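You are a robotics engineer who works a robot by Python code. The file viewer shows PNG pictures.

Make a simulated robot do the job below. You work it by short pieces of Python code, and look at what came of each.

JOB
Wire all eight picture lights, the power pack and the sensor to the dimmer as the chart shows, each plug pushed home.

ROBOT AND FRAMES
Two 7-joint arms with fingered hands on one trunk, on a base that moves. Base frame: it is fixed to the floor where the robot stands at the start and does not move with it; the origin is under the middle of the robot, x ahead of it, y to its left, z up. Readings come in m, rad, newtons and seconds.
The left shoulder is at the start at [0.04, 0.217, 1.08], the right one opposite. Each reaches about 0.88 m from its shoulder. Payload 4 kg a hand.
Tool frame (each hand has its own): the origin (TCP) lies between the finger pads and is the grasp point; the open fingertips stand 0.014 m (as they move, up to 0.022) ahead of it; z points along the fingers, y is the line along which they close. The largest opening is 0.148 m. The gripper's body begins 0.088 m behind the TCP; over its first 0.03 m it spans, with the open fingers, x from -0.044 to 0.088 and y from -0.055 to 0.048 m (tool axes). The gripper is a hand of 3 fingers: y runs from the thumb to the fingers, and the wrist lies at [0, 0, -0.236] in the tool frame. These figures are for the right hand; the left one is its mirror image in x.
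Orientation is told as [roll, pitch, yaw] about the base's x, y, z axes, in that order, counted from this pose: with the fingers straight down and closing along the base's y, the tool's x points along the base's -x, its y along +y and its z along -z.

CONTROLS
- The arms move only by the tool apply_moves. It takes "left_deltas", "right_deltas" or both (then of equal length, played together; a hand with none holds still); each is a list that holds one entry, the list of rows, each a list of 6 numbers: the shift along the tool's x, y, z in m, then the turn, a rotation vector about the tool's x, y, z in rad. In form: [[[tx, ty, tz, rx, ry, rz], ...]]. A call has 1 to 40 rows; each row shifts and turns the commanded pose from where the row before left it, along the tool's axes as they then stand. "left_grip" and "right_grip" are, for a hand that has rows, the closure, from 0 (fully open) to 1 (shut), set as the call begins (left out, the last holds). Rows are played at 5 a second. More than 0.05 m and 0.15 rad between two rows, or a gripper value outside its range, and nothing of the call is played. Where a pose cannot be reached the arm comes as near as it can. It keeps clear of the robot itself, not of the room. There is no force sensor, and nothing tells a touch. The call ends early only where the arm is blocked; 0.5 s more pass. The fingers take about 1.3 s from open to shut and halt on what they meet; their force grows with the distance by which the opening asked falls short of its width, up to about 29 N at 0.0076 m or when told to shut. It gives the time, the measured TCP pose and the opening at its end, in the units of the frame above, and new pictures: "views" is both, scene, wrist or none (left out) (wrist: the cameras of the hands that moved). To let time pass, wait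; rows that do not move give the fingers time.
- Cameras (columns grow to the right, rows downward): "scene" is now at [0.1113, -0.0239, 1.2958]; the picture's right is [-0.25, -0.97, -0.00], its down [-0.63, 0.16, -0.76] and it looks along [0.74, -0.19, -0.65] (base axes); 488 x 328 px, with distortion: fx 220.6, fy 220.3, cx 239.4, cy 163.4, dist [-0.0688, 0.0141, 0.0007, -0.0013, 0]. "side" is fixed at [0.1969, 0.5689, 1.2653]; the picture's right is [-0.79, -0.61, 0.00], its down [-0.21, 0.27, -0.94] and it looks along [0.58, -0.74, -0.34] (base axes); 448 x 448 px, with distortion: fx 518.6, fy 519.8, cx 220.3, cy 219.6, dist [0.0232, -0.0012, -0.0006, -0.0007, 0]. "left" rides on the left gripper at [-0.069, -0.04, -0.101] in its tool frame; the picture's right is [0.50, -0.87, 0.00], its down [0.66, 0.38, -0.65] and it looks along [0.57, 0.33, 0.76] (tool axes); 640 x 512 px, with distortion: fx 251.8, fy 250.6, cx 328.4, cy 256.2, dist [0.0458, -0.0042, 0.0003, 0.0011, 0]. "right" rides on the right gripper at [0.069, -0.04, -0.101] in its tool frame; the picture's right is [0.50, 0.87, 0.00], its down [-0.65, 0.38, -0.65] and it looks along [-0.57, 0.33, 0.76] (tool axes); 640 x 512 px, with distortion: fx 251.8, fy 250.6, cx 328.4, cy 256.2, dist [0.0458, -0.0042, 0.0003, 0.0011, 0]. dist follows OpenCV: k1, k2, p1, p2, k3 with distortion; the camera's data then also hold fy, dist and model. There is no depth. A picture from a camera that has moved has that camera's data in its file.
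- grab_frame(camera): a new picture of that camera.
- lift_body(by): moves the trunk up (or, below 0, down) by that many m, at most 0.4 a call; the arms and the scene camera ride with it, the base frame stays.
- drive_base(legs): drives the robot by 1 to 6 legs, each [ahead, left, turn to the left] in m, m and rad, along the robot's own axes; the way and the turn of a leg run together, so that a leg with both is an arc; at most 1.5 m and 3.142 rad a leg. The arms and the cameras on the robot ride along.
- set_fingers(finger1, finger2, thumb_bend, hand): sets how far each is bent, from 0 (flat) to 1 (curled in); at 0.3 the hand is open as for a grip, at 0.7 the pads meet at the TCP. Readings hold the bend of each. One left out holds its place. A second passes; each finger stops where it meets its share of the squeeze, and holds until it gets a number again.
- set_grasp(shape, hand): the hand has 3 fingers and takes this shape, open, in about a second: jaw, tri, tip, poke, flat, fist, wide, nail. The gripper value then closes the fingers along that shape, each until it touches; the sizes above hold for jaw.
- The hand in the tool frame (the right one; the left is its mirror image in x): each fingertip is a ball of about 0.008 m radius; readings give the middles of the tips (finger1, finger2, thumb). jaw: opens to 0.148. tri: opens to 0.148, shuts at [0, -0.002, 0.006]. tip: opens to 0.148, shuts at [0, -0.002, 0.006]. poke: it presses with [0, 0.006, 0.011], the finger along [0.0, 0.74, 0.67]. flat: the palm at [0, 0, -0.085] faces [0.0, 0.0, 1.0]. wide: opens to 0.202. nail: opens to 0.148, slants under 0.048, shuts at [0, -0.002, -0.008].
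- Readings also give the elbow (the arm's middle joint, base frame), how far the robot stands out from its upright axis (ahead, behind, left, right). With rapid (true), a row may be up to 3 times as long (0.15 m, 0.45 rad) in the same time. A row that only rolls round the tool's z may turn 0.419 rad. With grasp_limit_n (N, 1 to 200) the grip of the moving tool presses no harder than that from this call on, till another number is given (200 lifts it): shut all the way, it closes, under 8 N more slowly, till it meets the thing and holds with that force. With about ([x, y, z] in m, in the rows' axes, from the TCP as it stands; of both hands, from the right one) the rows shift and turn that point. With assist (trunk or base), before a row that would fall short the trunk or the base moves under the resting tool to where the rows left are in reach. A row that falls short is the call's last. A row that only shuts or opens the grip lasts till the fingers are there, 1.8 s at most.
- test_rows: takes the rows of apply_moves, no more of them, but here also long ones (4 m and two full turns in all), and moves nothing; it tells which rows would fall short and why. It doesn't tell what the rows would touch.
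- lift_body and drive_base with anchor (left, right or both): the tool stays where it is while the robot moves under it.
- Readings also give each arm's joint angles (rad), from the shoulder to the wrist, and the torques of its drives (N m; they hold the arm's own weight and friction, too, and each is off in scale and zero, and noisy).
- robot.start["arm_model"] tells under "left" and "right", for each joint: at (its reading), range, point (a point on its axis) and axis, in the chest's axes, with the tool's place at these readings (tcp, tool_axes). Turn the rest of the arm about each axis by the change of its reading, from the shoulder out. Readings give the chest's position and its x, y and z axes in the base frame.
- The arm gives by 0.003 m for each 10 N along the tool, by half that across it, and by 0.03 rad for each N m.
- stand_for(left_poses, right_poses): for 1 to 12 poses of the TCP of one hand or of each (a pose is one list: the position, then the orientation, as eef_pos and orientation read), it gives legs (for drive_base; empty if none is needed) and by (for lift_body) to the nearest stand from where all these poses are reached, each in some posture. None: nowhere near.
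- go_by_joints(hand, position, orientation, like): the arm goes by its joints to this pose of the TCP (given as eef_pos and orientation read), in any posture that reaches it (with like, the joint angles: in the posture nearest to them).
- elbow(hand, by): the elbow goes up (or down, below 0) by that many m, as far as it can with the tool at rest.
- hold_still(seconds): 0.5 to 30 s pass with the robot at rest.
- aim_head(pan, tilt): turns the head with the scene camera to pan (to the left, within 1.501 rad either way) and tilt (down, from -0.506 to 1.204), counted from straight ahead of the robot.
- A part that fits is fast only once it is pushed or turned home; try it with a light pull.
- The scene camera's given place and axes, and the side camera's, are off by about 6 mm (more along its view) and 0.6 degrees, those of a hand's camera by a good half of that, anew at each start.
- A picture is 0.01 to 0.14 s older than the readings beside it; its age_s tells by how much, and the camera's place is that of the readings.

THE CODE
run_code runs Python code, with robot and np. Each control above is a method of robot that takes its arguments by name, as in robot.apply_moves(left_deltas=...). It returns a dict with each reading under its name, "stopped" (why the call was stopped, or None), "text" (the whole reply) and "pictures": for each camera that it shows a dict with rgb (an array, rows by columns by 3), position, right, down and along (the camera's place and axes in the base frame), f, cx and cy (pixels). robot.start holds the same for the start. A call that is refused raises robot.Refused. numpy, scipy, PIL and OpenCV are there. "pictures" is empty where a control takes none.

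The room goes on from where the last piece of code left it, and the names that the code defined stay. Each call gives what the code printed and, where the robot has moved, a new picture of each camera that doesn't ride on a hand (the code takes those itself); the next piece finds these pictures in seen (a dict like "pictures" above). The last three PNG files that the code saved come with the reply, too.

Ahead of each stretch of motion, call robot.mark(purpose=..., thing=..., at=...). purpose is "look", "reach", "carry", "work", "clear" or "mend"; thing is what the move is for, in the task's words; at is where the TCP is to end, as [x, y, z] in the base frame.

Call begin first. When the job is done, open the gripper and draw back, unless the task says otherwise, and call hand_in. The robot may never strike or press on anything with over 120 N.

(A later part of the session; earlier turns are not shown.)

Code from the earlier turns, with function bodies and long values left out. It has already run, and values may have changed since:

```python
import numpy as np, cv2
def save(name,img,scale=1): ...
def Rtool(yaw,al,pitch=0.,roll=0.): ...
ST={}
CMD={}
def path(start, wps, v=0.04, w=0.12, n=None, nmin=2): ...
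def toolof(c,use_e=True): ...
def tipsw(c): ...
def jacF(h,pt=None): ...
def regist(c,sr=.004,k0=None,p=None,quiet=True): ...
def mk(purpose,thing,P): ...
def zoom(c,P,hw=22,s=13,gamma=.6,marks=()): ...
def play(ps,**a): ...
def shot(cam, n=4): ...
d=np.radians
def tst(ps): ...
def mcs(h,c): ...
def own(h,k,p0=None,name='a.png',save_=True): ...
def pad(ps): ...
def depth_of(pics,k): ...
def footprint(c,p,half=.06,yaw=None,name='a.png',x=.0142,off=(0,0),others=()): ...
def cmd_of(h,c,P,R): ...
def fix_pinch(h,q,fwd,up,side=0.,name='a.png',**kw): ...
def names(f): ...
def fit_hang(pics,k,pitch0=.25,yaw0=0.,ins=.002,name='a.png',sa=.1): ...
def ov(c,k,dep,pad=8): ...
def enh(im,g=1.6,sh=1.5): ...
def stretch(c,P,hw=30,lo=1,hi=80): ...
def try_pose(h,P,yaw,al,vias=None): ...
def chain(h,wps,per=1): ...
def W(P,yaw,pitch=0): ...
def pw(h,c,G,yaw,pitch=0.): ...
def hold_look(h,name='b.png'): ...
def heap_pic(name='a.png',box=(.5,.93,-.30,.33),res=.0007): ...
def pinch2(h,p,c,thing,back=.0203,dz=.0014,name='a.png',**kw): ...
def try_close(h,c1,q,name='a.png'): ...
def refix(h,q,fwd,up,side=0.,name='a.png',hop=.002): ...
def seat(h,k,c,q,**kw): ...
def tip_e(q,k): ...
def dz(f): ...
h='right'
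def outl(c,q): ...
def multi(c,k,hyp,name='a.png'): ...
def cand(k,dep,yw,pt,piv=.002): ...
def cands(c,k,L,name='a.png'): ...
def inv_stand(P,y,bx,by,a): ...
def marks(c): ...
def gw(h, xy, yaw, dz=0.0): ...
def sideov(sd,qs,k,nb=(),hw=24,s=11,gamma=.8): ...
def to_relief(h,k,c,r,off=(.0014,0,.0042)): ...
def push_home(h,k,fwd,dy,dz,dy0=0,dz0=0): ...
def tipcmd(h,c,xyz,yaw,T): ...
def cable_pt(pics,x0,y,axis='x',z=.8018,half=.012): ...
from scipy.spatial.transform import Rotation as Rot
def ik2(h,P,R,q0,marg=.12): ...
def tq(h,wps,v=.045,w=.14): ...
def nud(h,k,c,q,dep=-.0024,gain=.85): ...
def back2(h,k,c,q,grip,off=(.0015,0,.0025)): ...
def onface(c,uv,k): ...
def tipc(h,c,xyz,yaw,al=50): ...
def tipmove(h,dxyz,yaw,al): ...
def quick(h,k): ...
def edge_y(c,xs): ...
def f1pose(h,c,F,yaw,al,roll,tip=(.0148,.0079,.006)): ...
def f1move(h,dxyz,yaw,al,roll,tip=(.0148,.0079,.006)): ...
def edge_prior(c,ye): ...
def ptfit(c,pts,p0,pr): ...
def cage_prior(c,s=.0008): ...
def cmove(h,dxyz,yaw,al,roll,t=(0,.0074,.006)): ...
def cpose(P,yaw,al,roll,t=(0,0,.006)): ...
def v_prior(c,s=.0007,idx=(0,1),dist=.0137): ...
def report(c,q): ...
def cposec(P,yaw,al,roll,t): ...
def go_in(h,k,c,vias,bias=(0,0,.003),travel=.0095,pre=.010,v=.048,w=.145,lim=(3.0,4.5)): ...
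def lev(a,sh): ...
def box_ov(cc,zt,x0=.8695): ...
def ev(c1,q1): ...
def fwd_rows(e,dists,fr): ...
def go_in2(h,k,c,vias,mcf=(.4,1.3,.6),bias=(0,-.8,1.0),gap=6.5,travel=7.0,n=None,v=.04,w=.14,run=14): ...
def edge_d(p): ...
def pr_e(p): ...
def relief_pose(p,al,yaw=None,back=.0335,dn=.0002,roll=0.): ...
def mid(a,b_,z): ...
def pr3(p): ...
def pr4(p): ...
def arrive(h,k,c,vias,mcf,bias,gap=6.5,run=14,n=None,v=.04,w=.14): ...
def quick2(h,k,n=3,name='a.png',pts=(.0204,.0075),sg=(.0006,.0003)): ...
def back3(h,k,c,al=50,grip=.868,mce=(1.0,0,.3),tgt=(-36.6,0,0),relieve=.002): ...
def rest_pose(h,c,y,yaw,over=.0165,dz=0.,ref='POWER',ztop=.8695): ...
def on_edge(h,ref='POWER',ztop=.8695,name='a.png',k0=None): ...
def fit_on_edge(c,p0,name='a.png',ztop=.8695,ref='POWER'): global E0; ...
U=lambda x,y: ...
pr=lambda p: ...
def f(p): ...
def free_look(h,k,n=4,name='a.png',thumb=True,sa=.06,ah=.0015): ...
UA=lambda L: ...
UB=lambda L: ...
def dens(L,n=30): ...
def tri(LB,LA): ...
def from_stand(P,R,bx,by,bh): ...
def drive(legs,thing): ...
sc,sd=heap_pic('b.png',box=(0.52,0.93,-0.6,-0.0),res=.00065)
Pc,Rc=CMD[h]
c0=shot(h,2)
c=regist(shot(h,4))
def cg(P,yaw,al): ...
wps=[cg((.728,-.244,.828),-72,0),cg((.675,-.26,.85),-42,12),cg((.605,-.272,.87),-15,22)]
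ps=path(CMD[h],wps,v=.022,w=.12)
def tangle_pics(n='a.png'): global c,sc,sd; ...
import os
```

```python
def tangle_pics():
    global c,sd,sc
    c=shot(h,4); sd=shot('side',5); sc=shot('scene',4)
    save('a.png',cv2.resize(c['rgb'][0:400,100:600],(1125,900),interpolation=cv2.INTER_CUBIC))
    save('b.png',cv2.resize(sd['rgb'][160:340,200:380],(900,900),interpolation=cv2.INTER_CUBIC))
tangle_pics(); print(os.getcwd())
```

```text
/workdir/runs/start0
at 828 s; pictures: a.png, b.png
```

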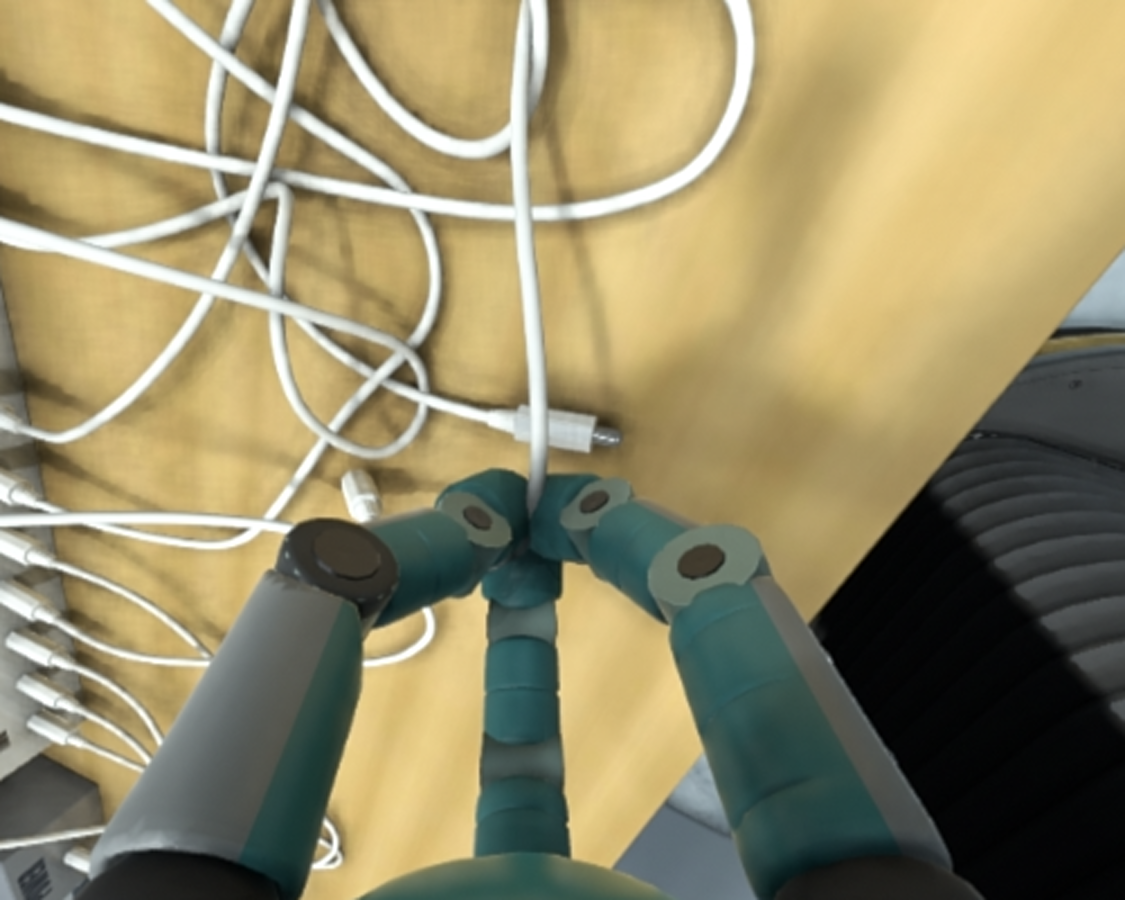

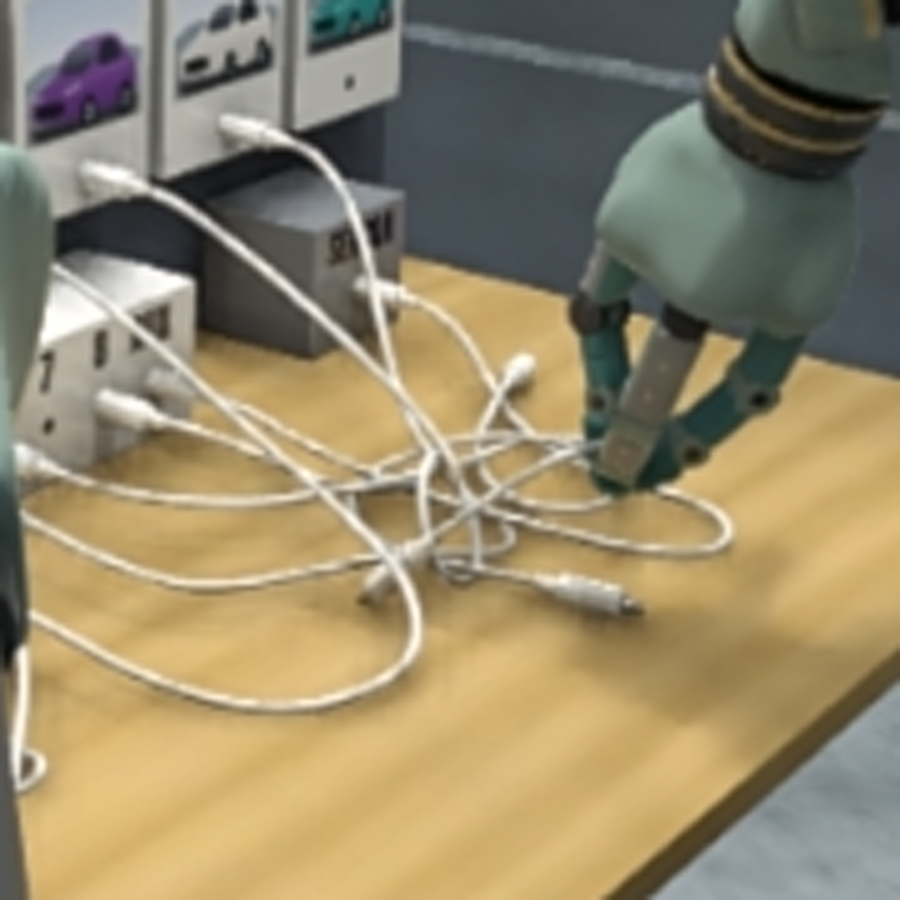

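```python
wps=[cg((.555,-.235,.885),-8,15),cg((.515,-.15,.89),0,10)]
ps=path(CMD[h],wps,v=.022,w=.12)
def tangle_pics():
    global c,sd,sc
    c=shot(h,4); sd=shot('side',5); sc=shot('scene',5)
    save('a.png',np.hstack([cv2.resize(c['rgb'],(800,640),interpolation=cv2.INTER_CUBIC),cv2.resize(sc['rgb'][130:250,190:310],(640,640),interpolation=cv2.INTER_CUBIC)]))
    save('b.png',cv2.resize(sd['rgb'][160:340,200:420],(1100,900),interpolation=cv2.INTER_CUBIC))
if tst({h:ps}):
    mk('work','green light cable: pull it out of the coil',ps[-1][0])
    play({h:ps})
    tangle_pics(); print(mcs(h,c), np.round(c['tips']*1e3,1).tolist())
```

```text
9 rows: every row is in reach
right fingertips at the last pose, as now bent (base frame): [[0.511, -0.154, 0.89], [0.513, -0.147, 0.89], [0.519, -0.151, 0.892]]
  right t=830.7 m-c [1.6 0.2 0.8] q [ 1.58  0.38 -1.65  2.2   1.96 -1.87 -0.72]
[ 0.0005 -0.0001  0.0006] [[3.0, 4.6, 5.9], [-4.0, 3.5, 7.0], [0.1, -3.0, 5.7]]
at 835 s; pictures: scene, side, a.png, b.png
```

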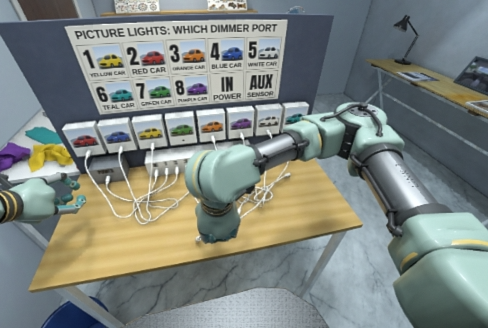

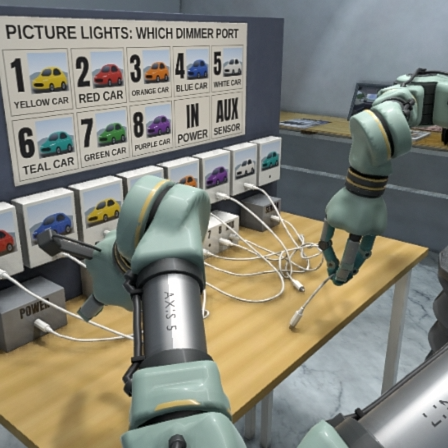

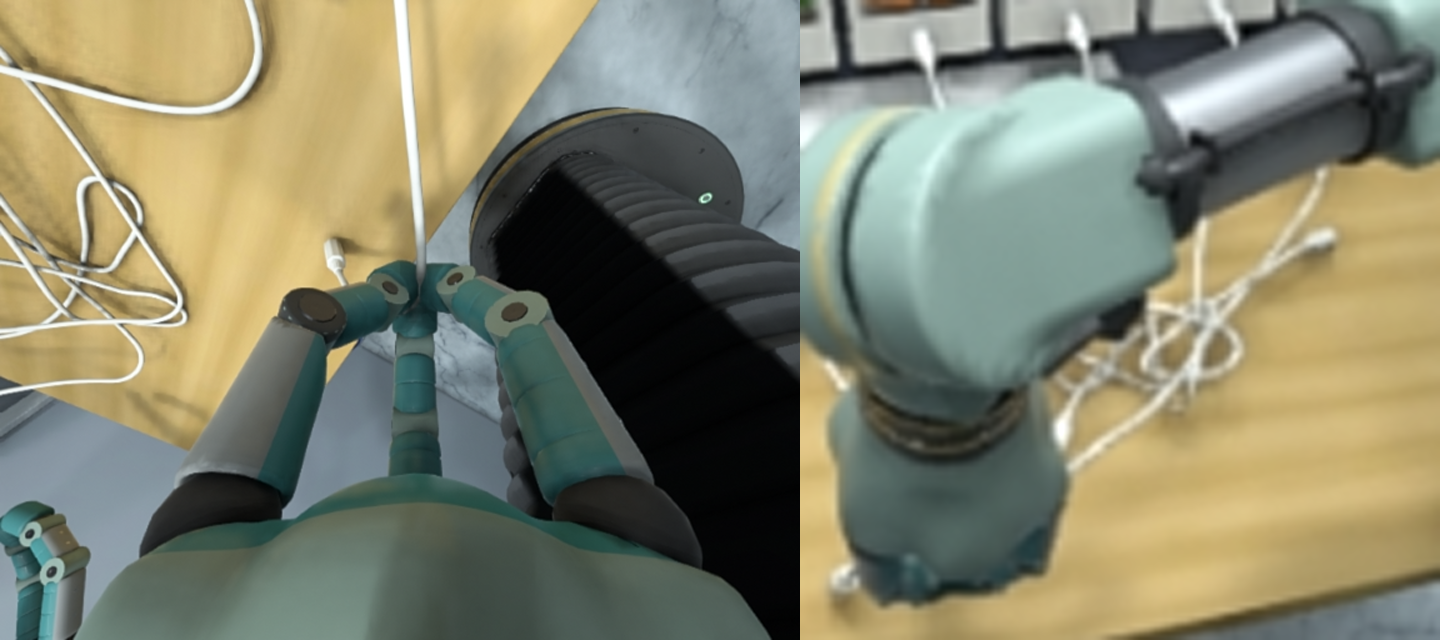

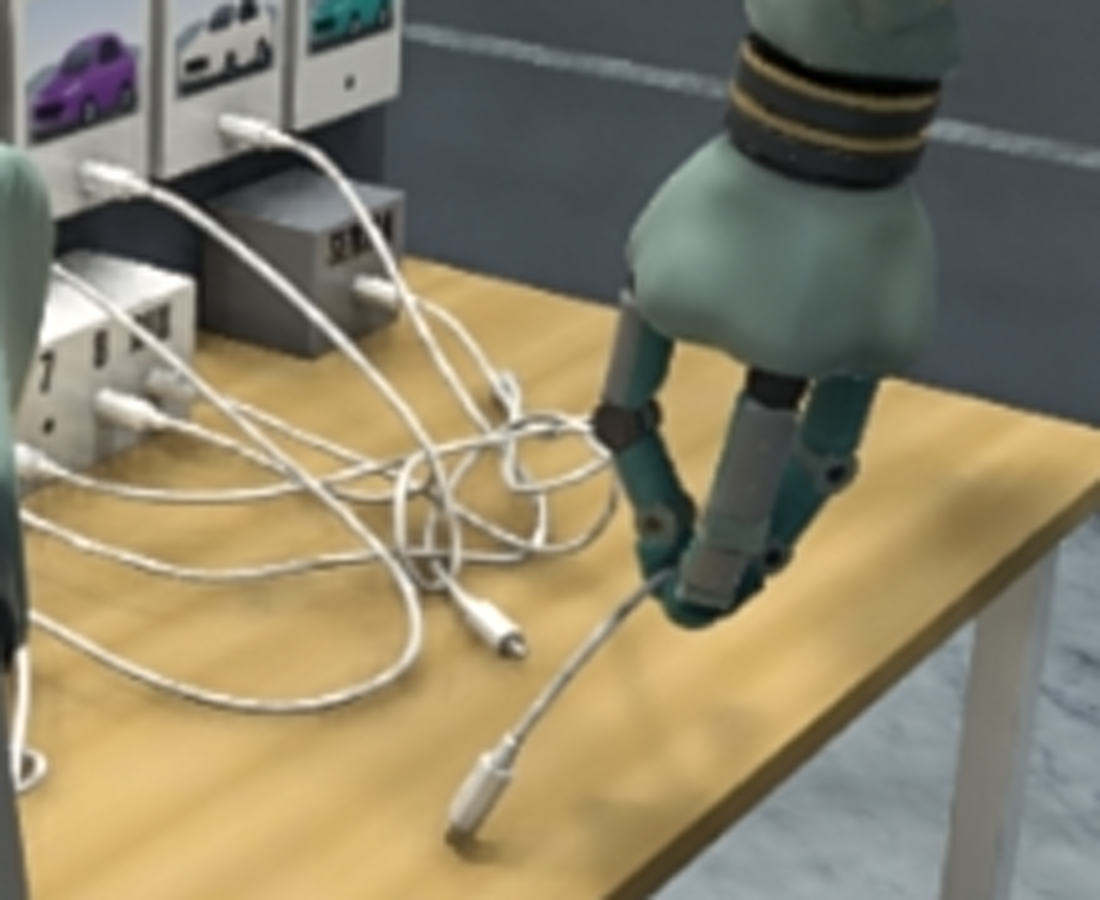

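```python
ps=path(CMD[h],[cg((.495,-.09,.895),4,8)],v=.018,w=.12)
if tst({h:ps}):
    play({h:ps})
    sd=shot('side',5); sc=shot('scene',6)
    save('a.png',cv2.resize(sc['rgb'][135:235,210:310],(900,900),interpolation=cv2.INTER_CUBIC))
    save('b.png',cv2.resize(sd['rgb'][170:330,200:360],(960,960),interpolation=cv2.INTER_CUBIC))
```

```text
6 rows: every row is in reach
right fingertips at the last pose, as now bent (base frame): [[0.491, -0.095, 0.895], [0.493, -0.088, 0.895], [0.499, -0.091, 0.897]]
  right t=836.9 m-c [ 1.4 -2.3  2.4] q [ 1.61  0.21 -1.65  2.13  2.01 -1.85 -0.71]
at 838 s; pictures: scene, side, a.png, b.png
```

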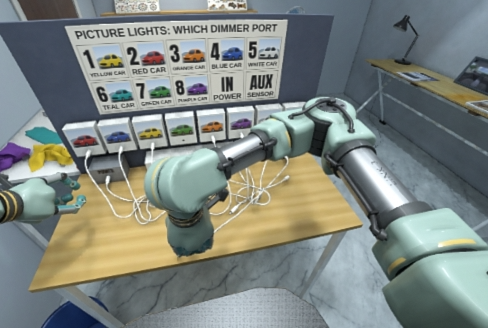

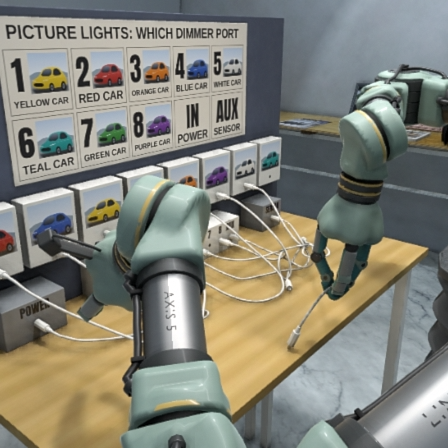

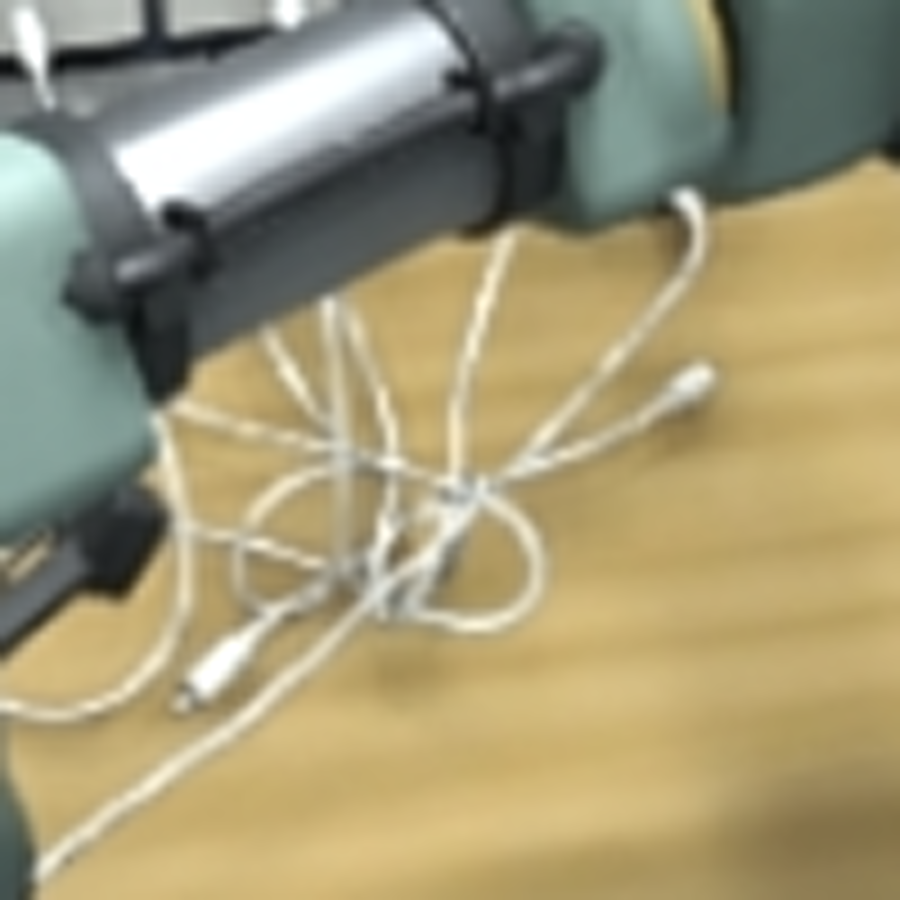

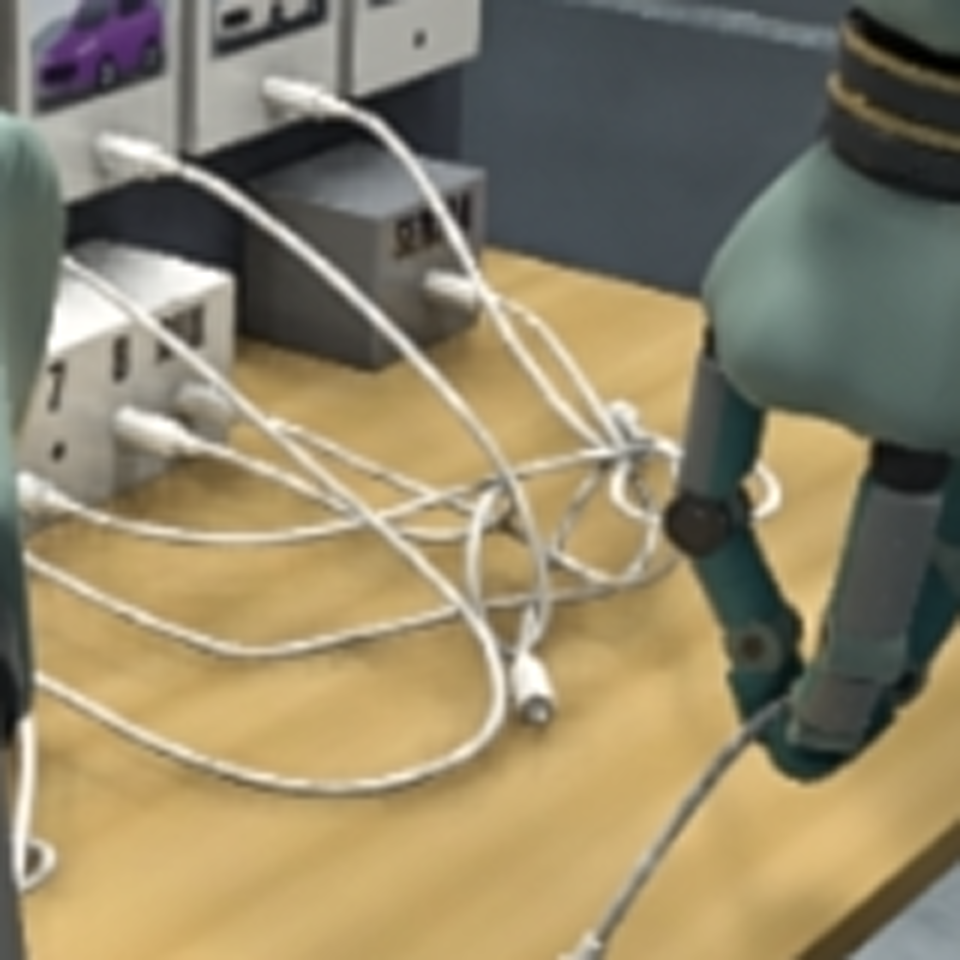

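```python
def two():
    global sd,sc
    sd=shot('side',5); sc=shot('scene',6)
    save('a.png',cv2.resize(sc['rgb'][135:235,210:310],(900,900),interpolation=cv2.INTER_CUBIC))
    save('b.png',cv2.resize(sd['rgb'][170:330,200:360],(960,960),interpolation=cv2.INTER_CUBIC))
ps=path(CMD[h],[cg((.478,-.048,.897),6,6)],v=.015,w=.12)
if tst({h:ps}):
    play({h:ps}); two()
```

```text
5 rows: every row is in reach
right fingertips at the last pose, as now bent (base frame): [[0.474, -0.053, 0.898], [0.476, -0.046, 0.897], [0.482, -0.049, 0.898]]
  right t=839.0 m-c [ 0.7 -3.5  1.1] q [ 1.59  0.09 -1.63  2.05  2.04 -1.86 -0.7 ]
at 840 s; pictures: scene, side, a.png, b.png
```

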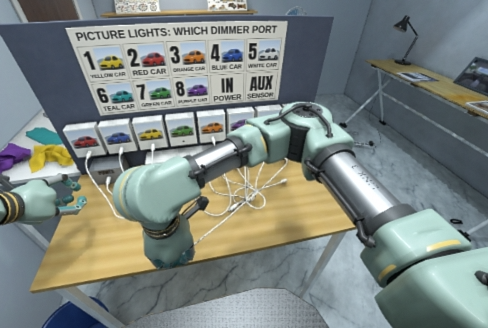

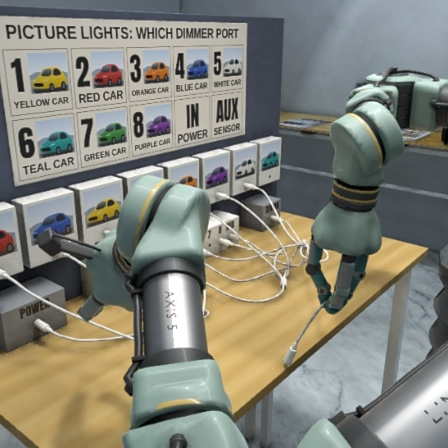

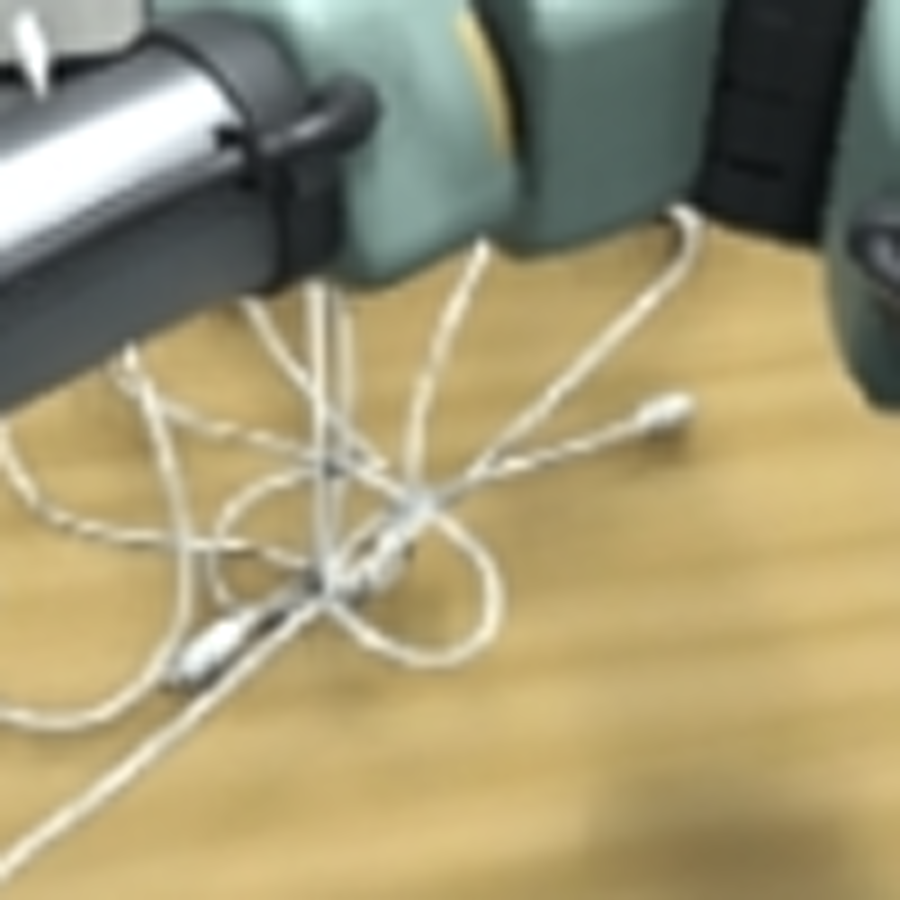

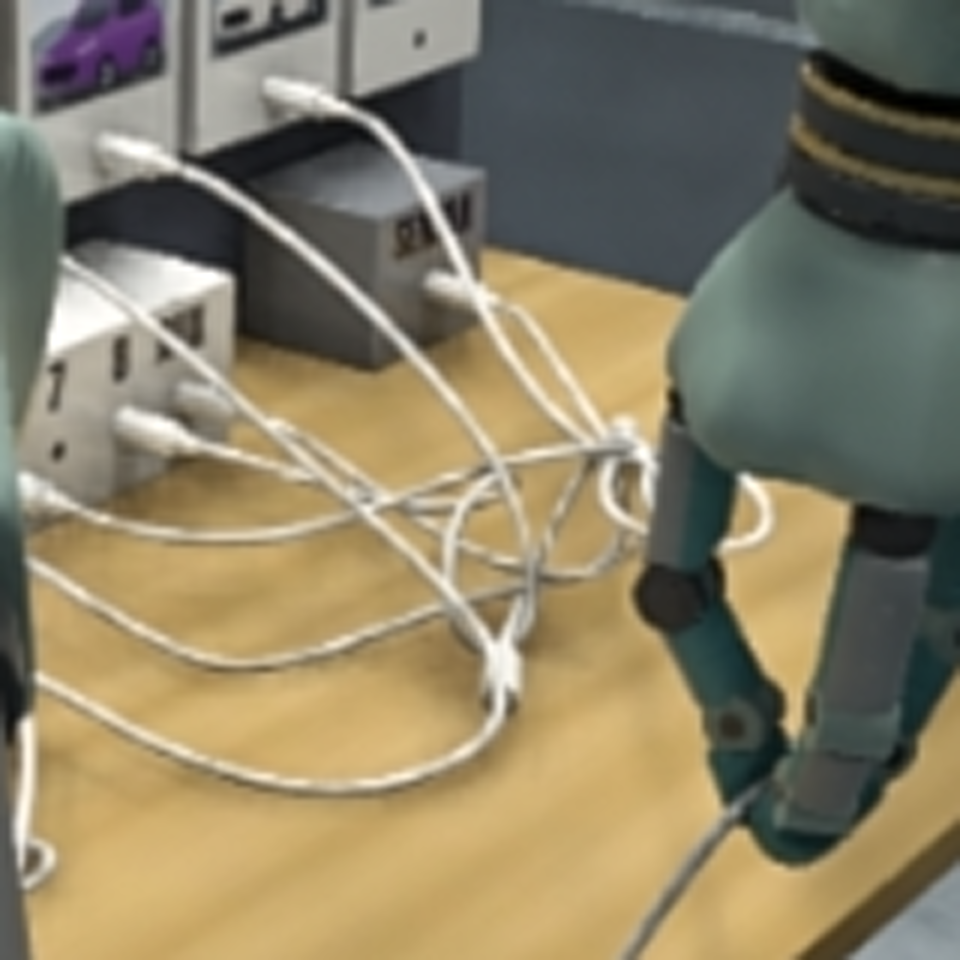

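```python
dz('force')
c=shot(h,3)
print('m-c',np.round(mcs(h,c)*1e3,1), np.round(c['tips']*1e3,1).tolist(), ST['right_joint torques'])
Pt,Rt=toolof(c,False); print(np.round(np.degrees(Rot.from_matrix(Rt@CMD[h][1].T).as_rotvec()),2))
save('a.png',cv2.resize(c['rgb'],(960,768)))
cl=shot('left',4); save('b.png',cv2.resize(cl['rgb'],(1280,1024),interpolation=cv2.INTER_CUBIC))
```

```text
force (h, t0) jacF h CALL nrm CALL @ =>J; np array|self ST h '_joint torques' + BINARY_SUBSCR CALL t0 - =>d; 1 np array|self BUILD_LIST (0.5, 0.4, 0.25, 0.3, 0.07, 0.07, 0.06) LIST_EXTEND CALL 2 ** / =>w; round float J, d * w * sum|self CALL J, J * w * sum|self CALL / CALL 1 CALL RETURN_VALUE
m-c [-1.3 -1.6 -0.5] [[3.0, 4.6, 5.9], [-4.0, 3.5, 7.0], [0.2, -4.8, 6.8]] [14.82, -1.37, 7.74, 0.22, -0.03, 0.37, -0.07]
[ 0.31 -0.06  0.34]
at 840 s; pictures: a.png, b.png
```

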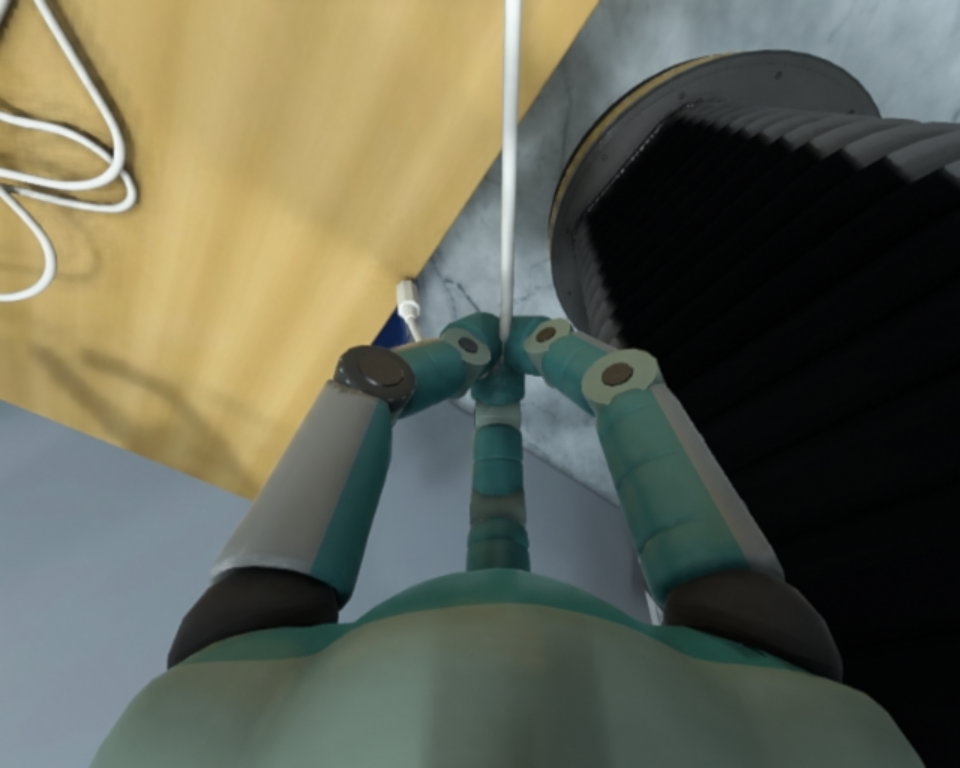

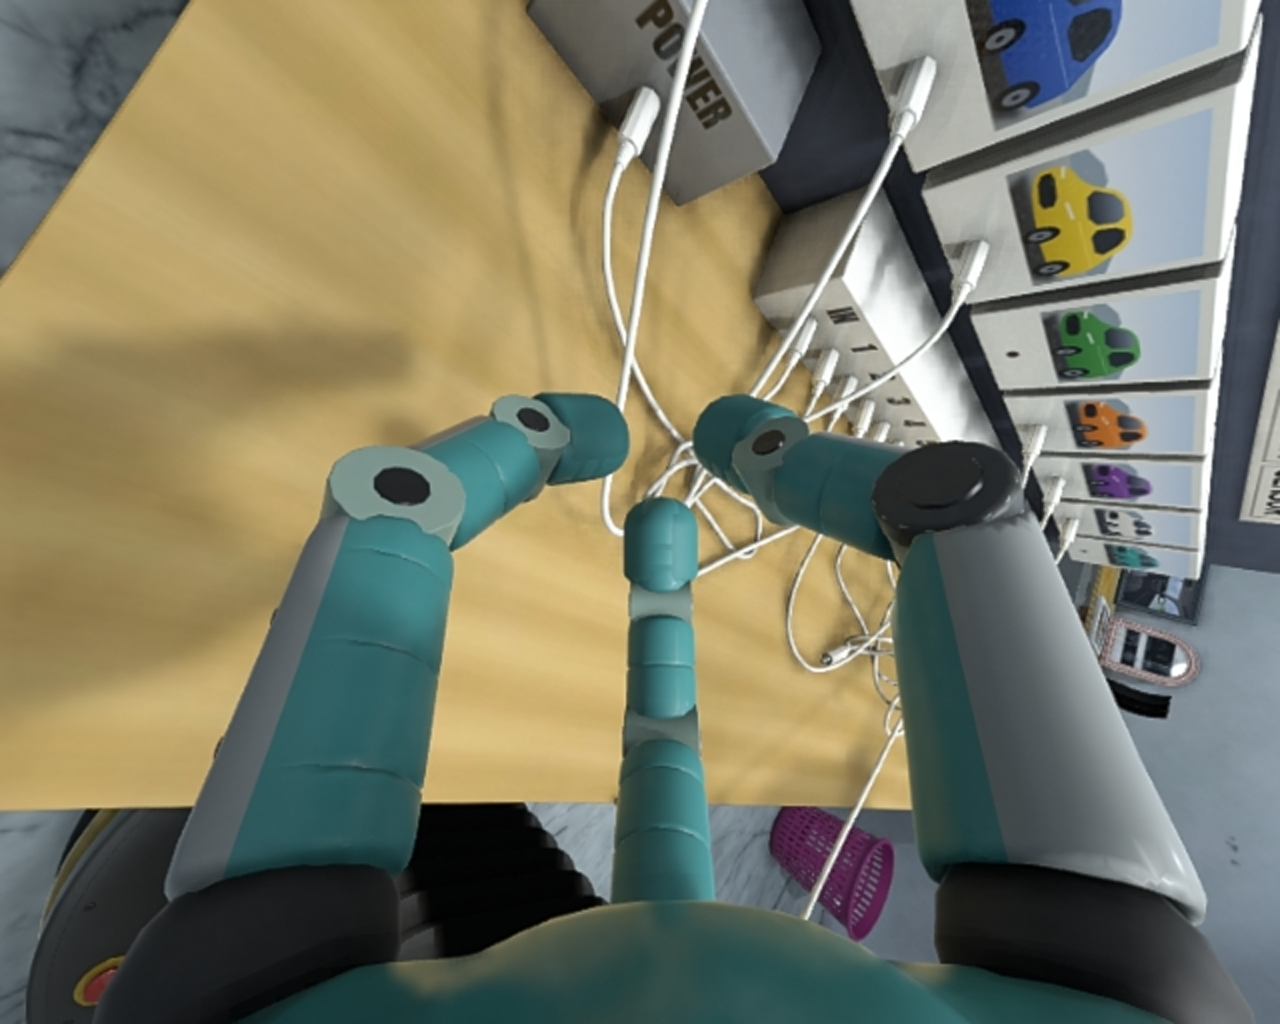

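```python
Tp=np.array(ST[h+'_joint torques'])
def fdir(u,t0):
    J=jacF(h)@u; dd=np.array(ST[h+'_joint torques'])-t0; w=1/np.array([3,3,2,1,.07,.07,.06])**2
    return round(float((J*dd*w).sum()/(J*J*w).sum()),1)
U_=np.array([-.55,.82,.15]); U_/=np.linalg.norm(U_)
def pull(dist,n=3):
    Pc,Rc=CMD[h]
    ps=path(CMD[h],[(Pc+dist*np.array([-.4,.9,.15]),Rc)],n=n)
    if tst({h:ps}):
        play({h:ps}); print('F',fdir(U_,Tp),ST[h+'_joint torques'],np.round(CMD[h][0],3)); two()
pull(.025)
```

```text
3 rows: every row is in reach
right fingertips at the last pose, as now bent (base frame): [[0.464, -0.03, 0.901], [0.465, -0.023, 0.901], [0.473, -0.026, 0.901]]
  right t=840.9 m-c [ 0.7 -3.   1.1] q [ 1.61  0.02 -1.64  2.01  2.05 -1.85 -0.67]
F 2.2 [15.43, -1.98, 7.93, 0.0, 0.13, 0.75, -0.01] [ 0.467 -0.026  0.907]
at 842 s; pictures: scene, side, a.png, b.png
```

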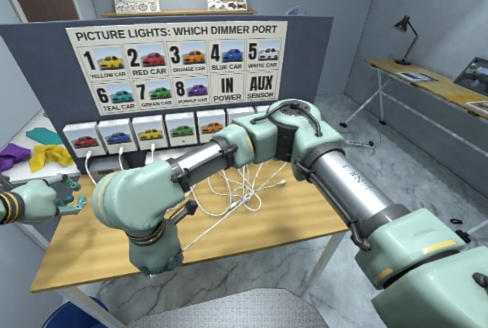

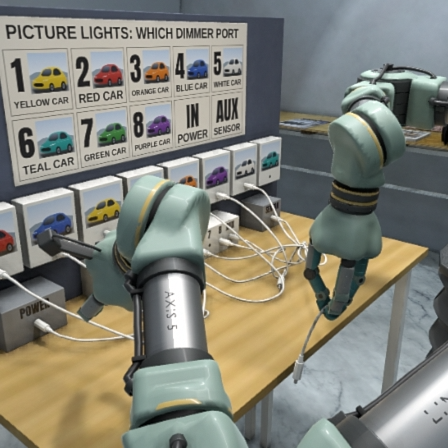

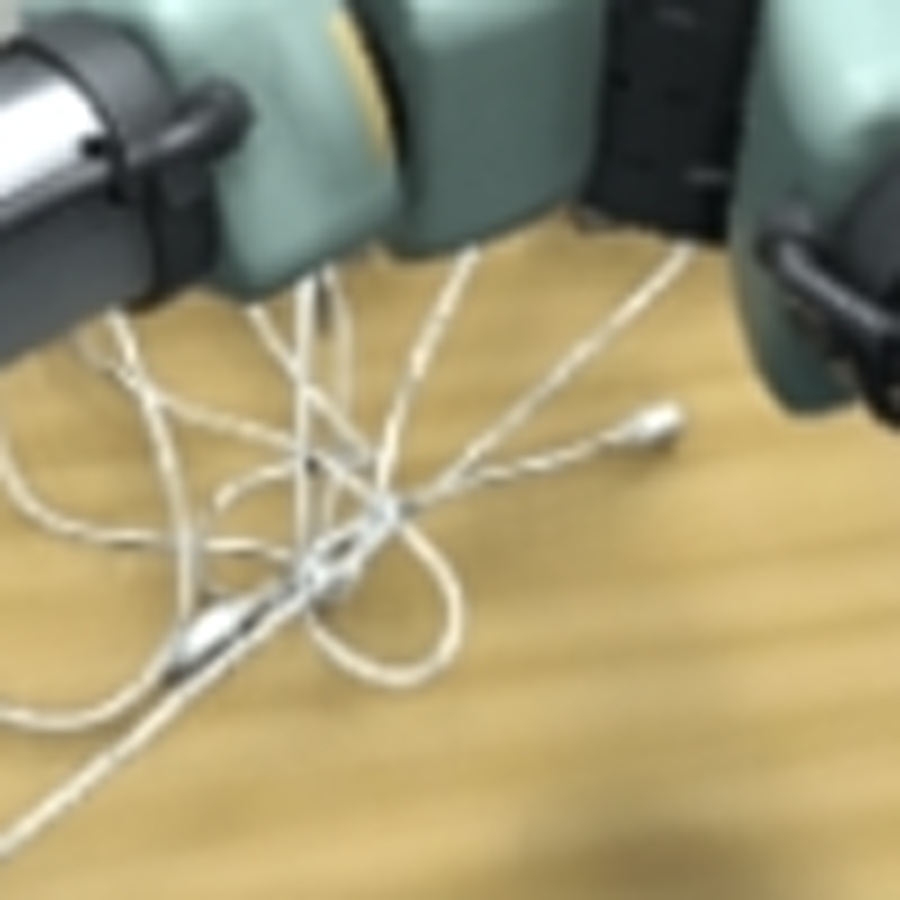

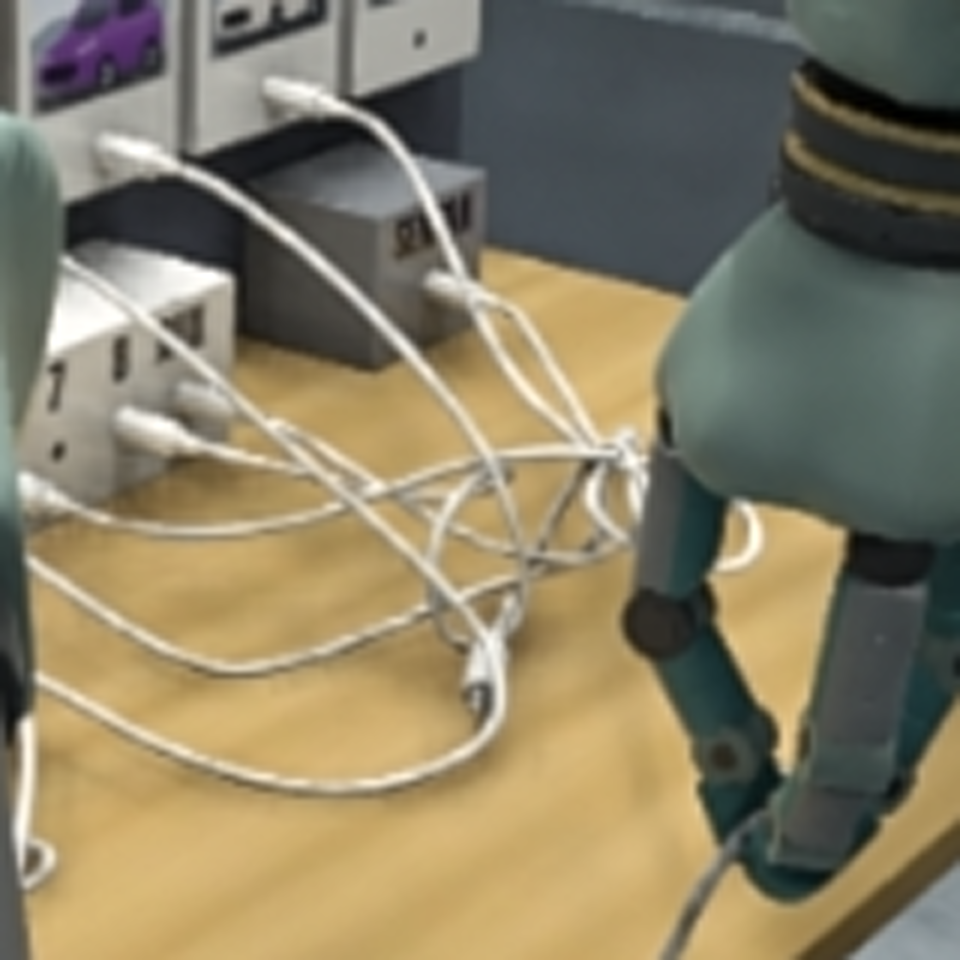

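```python
pull(.022,n=8)
```

```text
8 rows: every row is in reach
right fingertips at the last pose, as now bent (base frame): [[0.455, -0.01, 0.905], [0.457, -0.003, 0.904], [0.464, -0.006, 0.905]]
  right t=844.3 m-c [ 1.  -1.1  0.4] q [ 1.62 -0.04 -1.64  1.98  2.06 -1.84 -0.65]
F 2.1 [15.17, -2.02, 7.79, 0.08, 0.1, 0.74, 0.03] [ 0.459 -0.006  0.91 ]
at 845 s; pictures: scene, side, a.png, b.png
```

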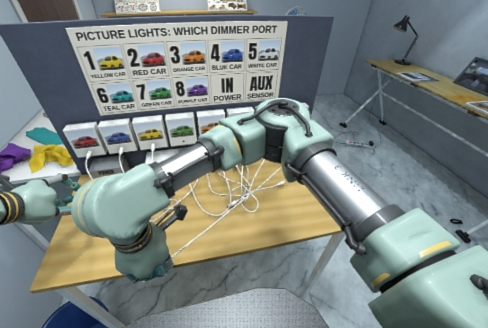

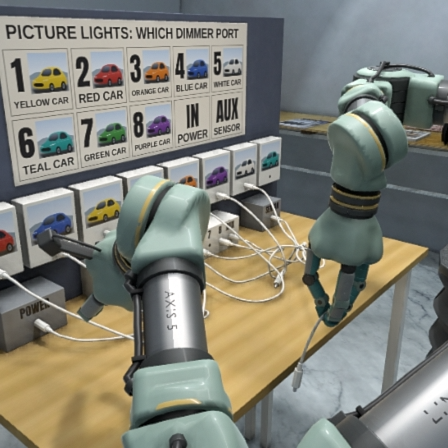

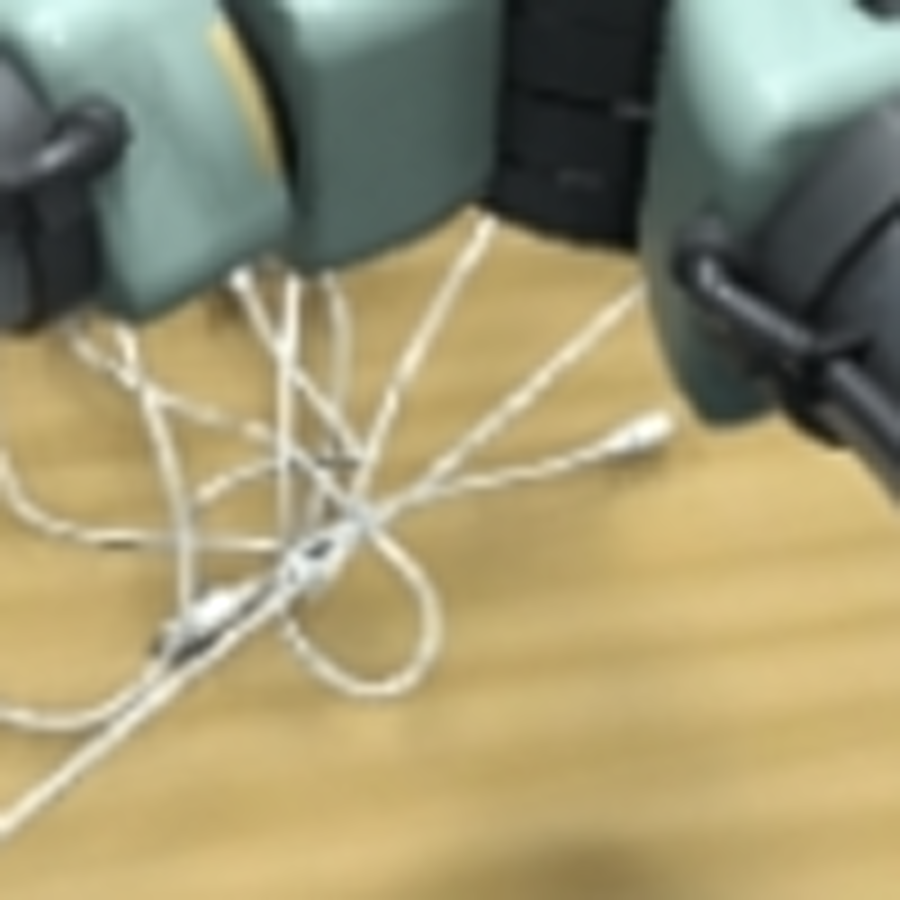

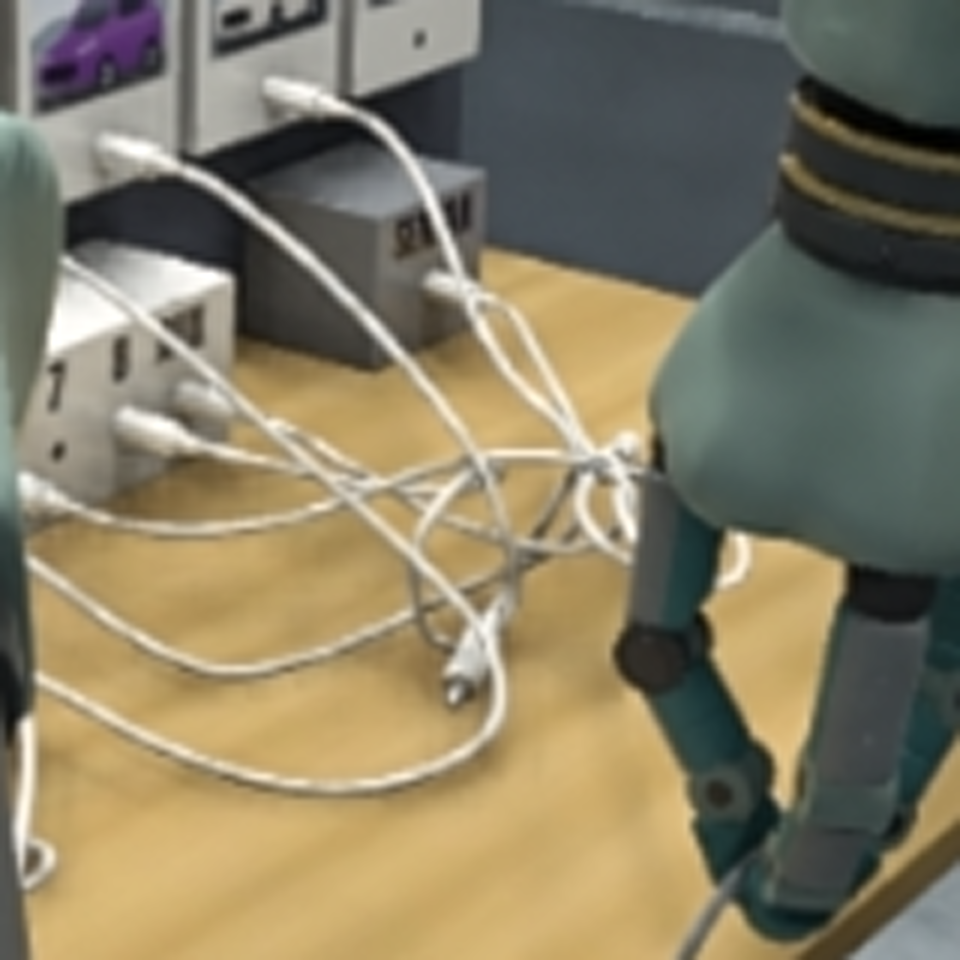

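```python
def pull2(dv,n):
    global U_
    Pc,Rc=CMD[h]
    ps=path(CMD[h],[(Pc+np.array(dv),Rc)],n=n)
    if tst({h:ps}):
        play({h:ps}); U_=CMD[h][0]-[.66,-.27,.86]; U_/=np.linalg.norm(U_)
        print('F',fdir(U_,Tp),ST[h+'_joint torques'],np.round(CMD[h][0],3)); two()
def two():
    global sd,sc
    sd=shot('side',5); sc=shot('scene',6)
    save('a.png',cv2.resize(sc['rgb'][145:245,190:290],(900,900),interpolation=cv2.INTER_CUBIC))
    save('b.png',cv2.resize(sd['rgb'][170:330,200:360],(960,960),interpolation=cv2.INTER_CUBIC))
pull2([-.012,.010,.055],9)
```

```text
9 rows: every row is in reach
right fingertips at the last pose, as now bent (base frame): [[0.444, -0.001, 0.96], [0.444, 0.006, 0.959], [0.451, 0.003, 0.96]]
  right t=847.0 m-c [ 1.3 -2.7 -0.4] q [ 1.75 -0.07 -1.57  1.97  2.21 -1.85 -0.62]
F 3.3 [14.82, -1.27, 8.52, -0.87, 0.2, 0.92, -0.02] [0.447 0.004 0.965]
at 847 s; pictures: scene, side, a.png, b.png
```

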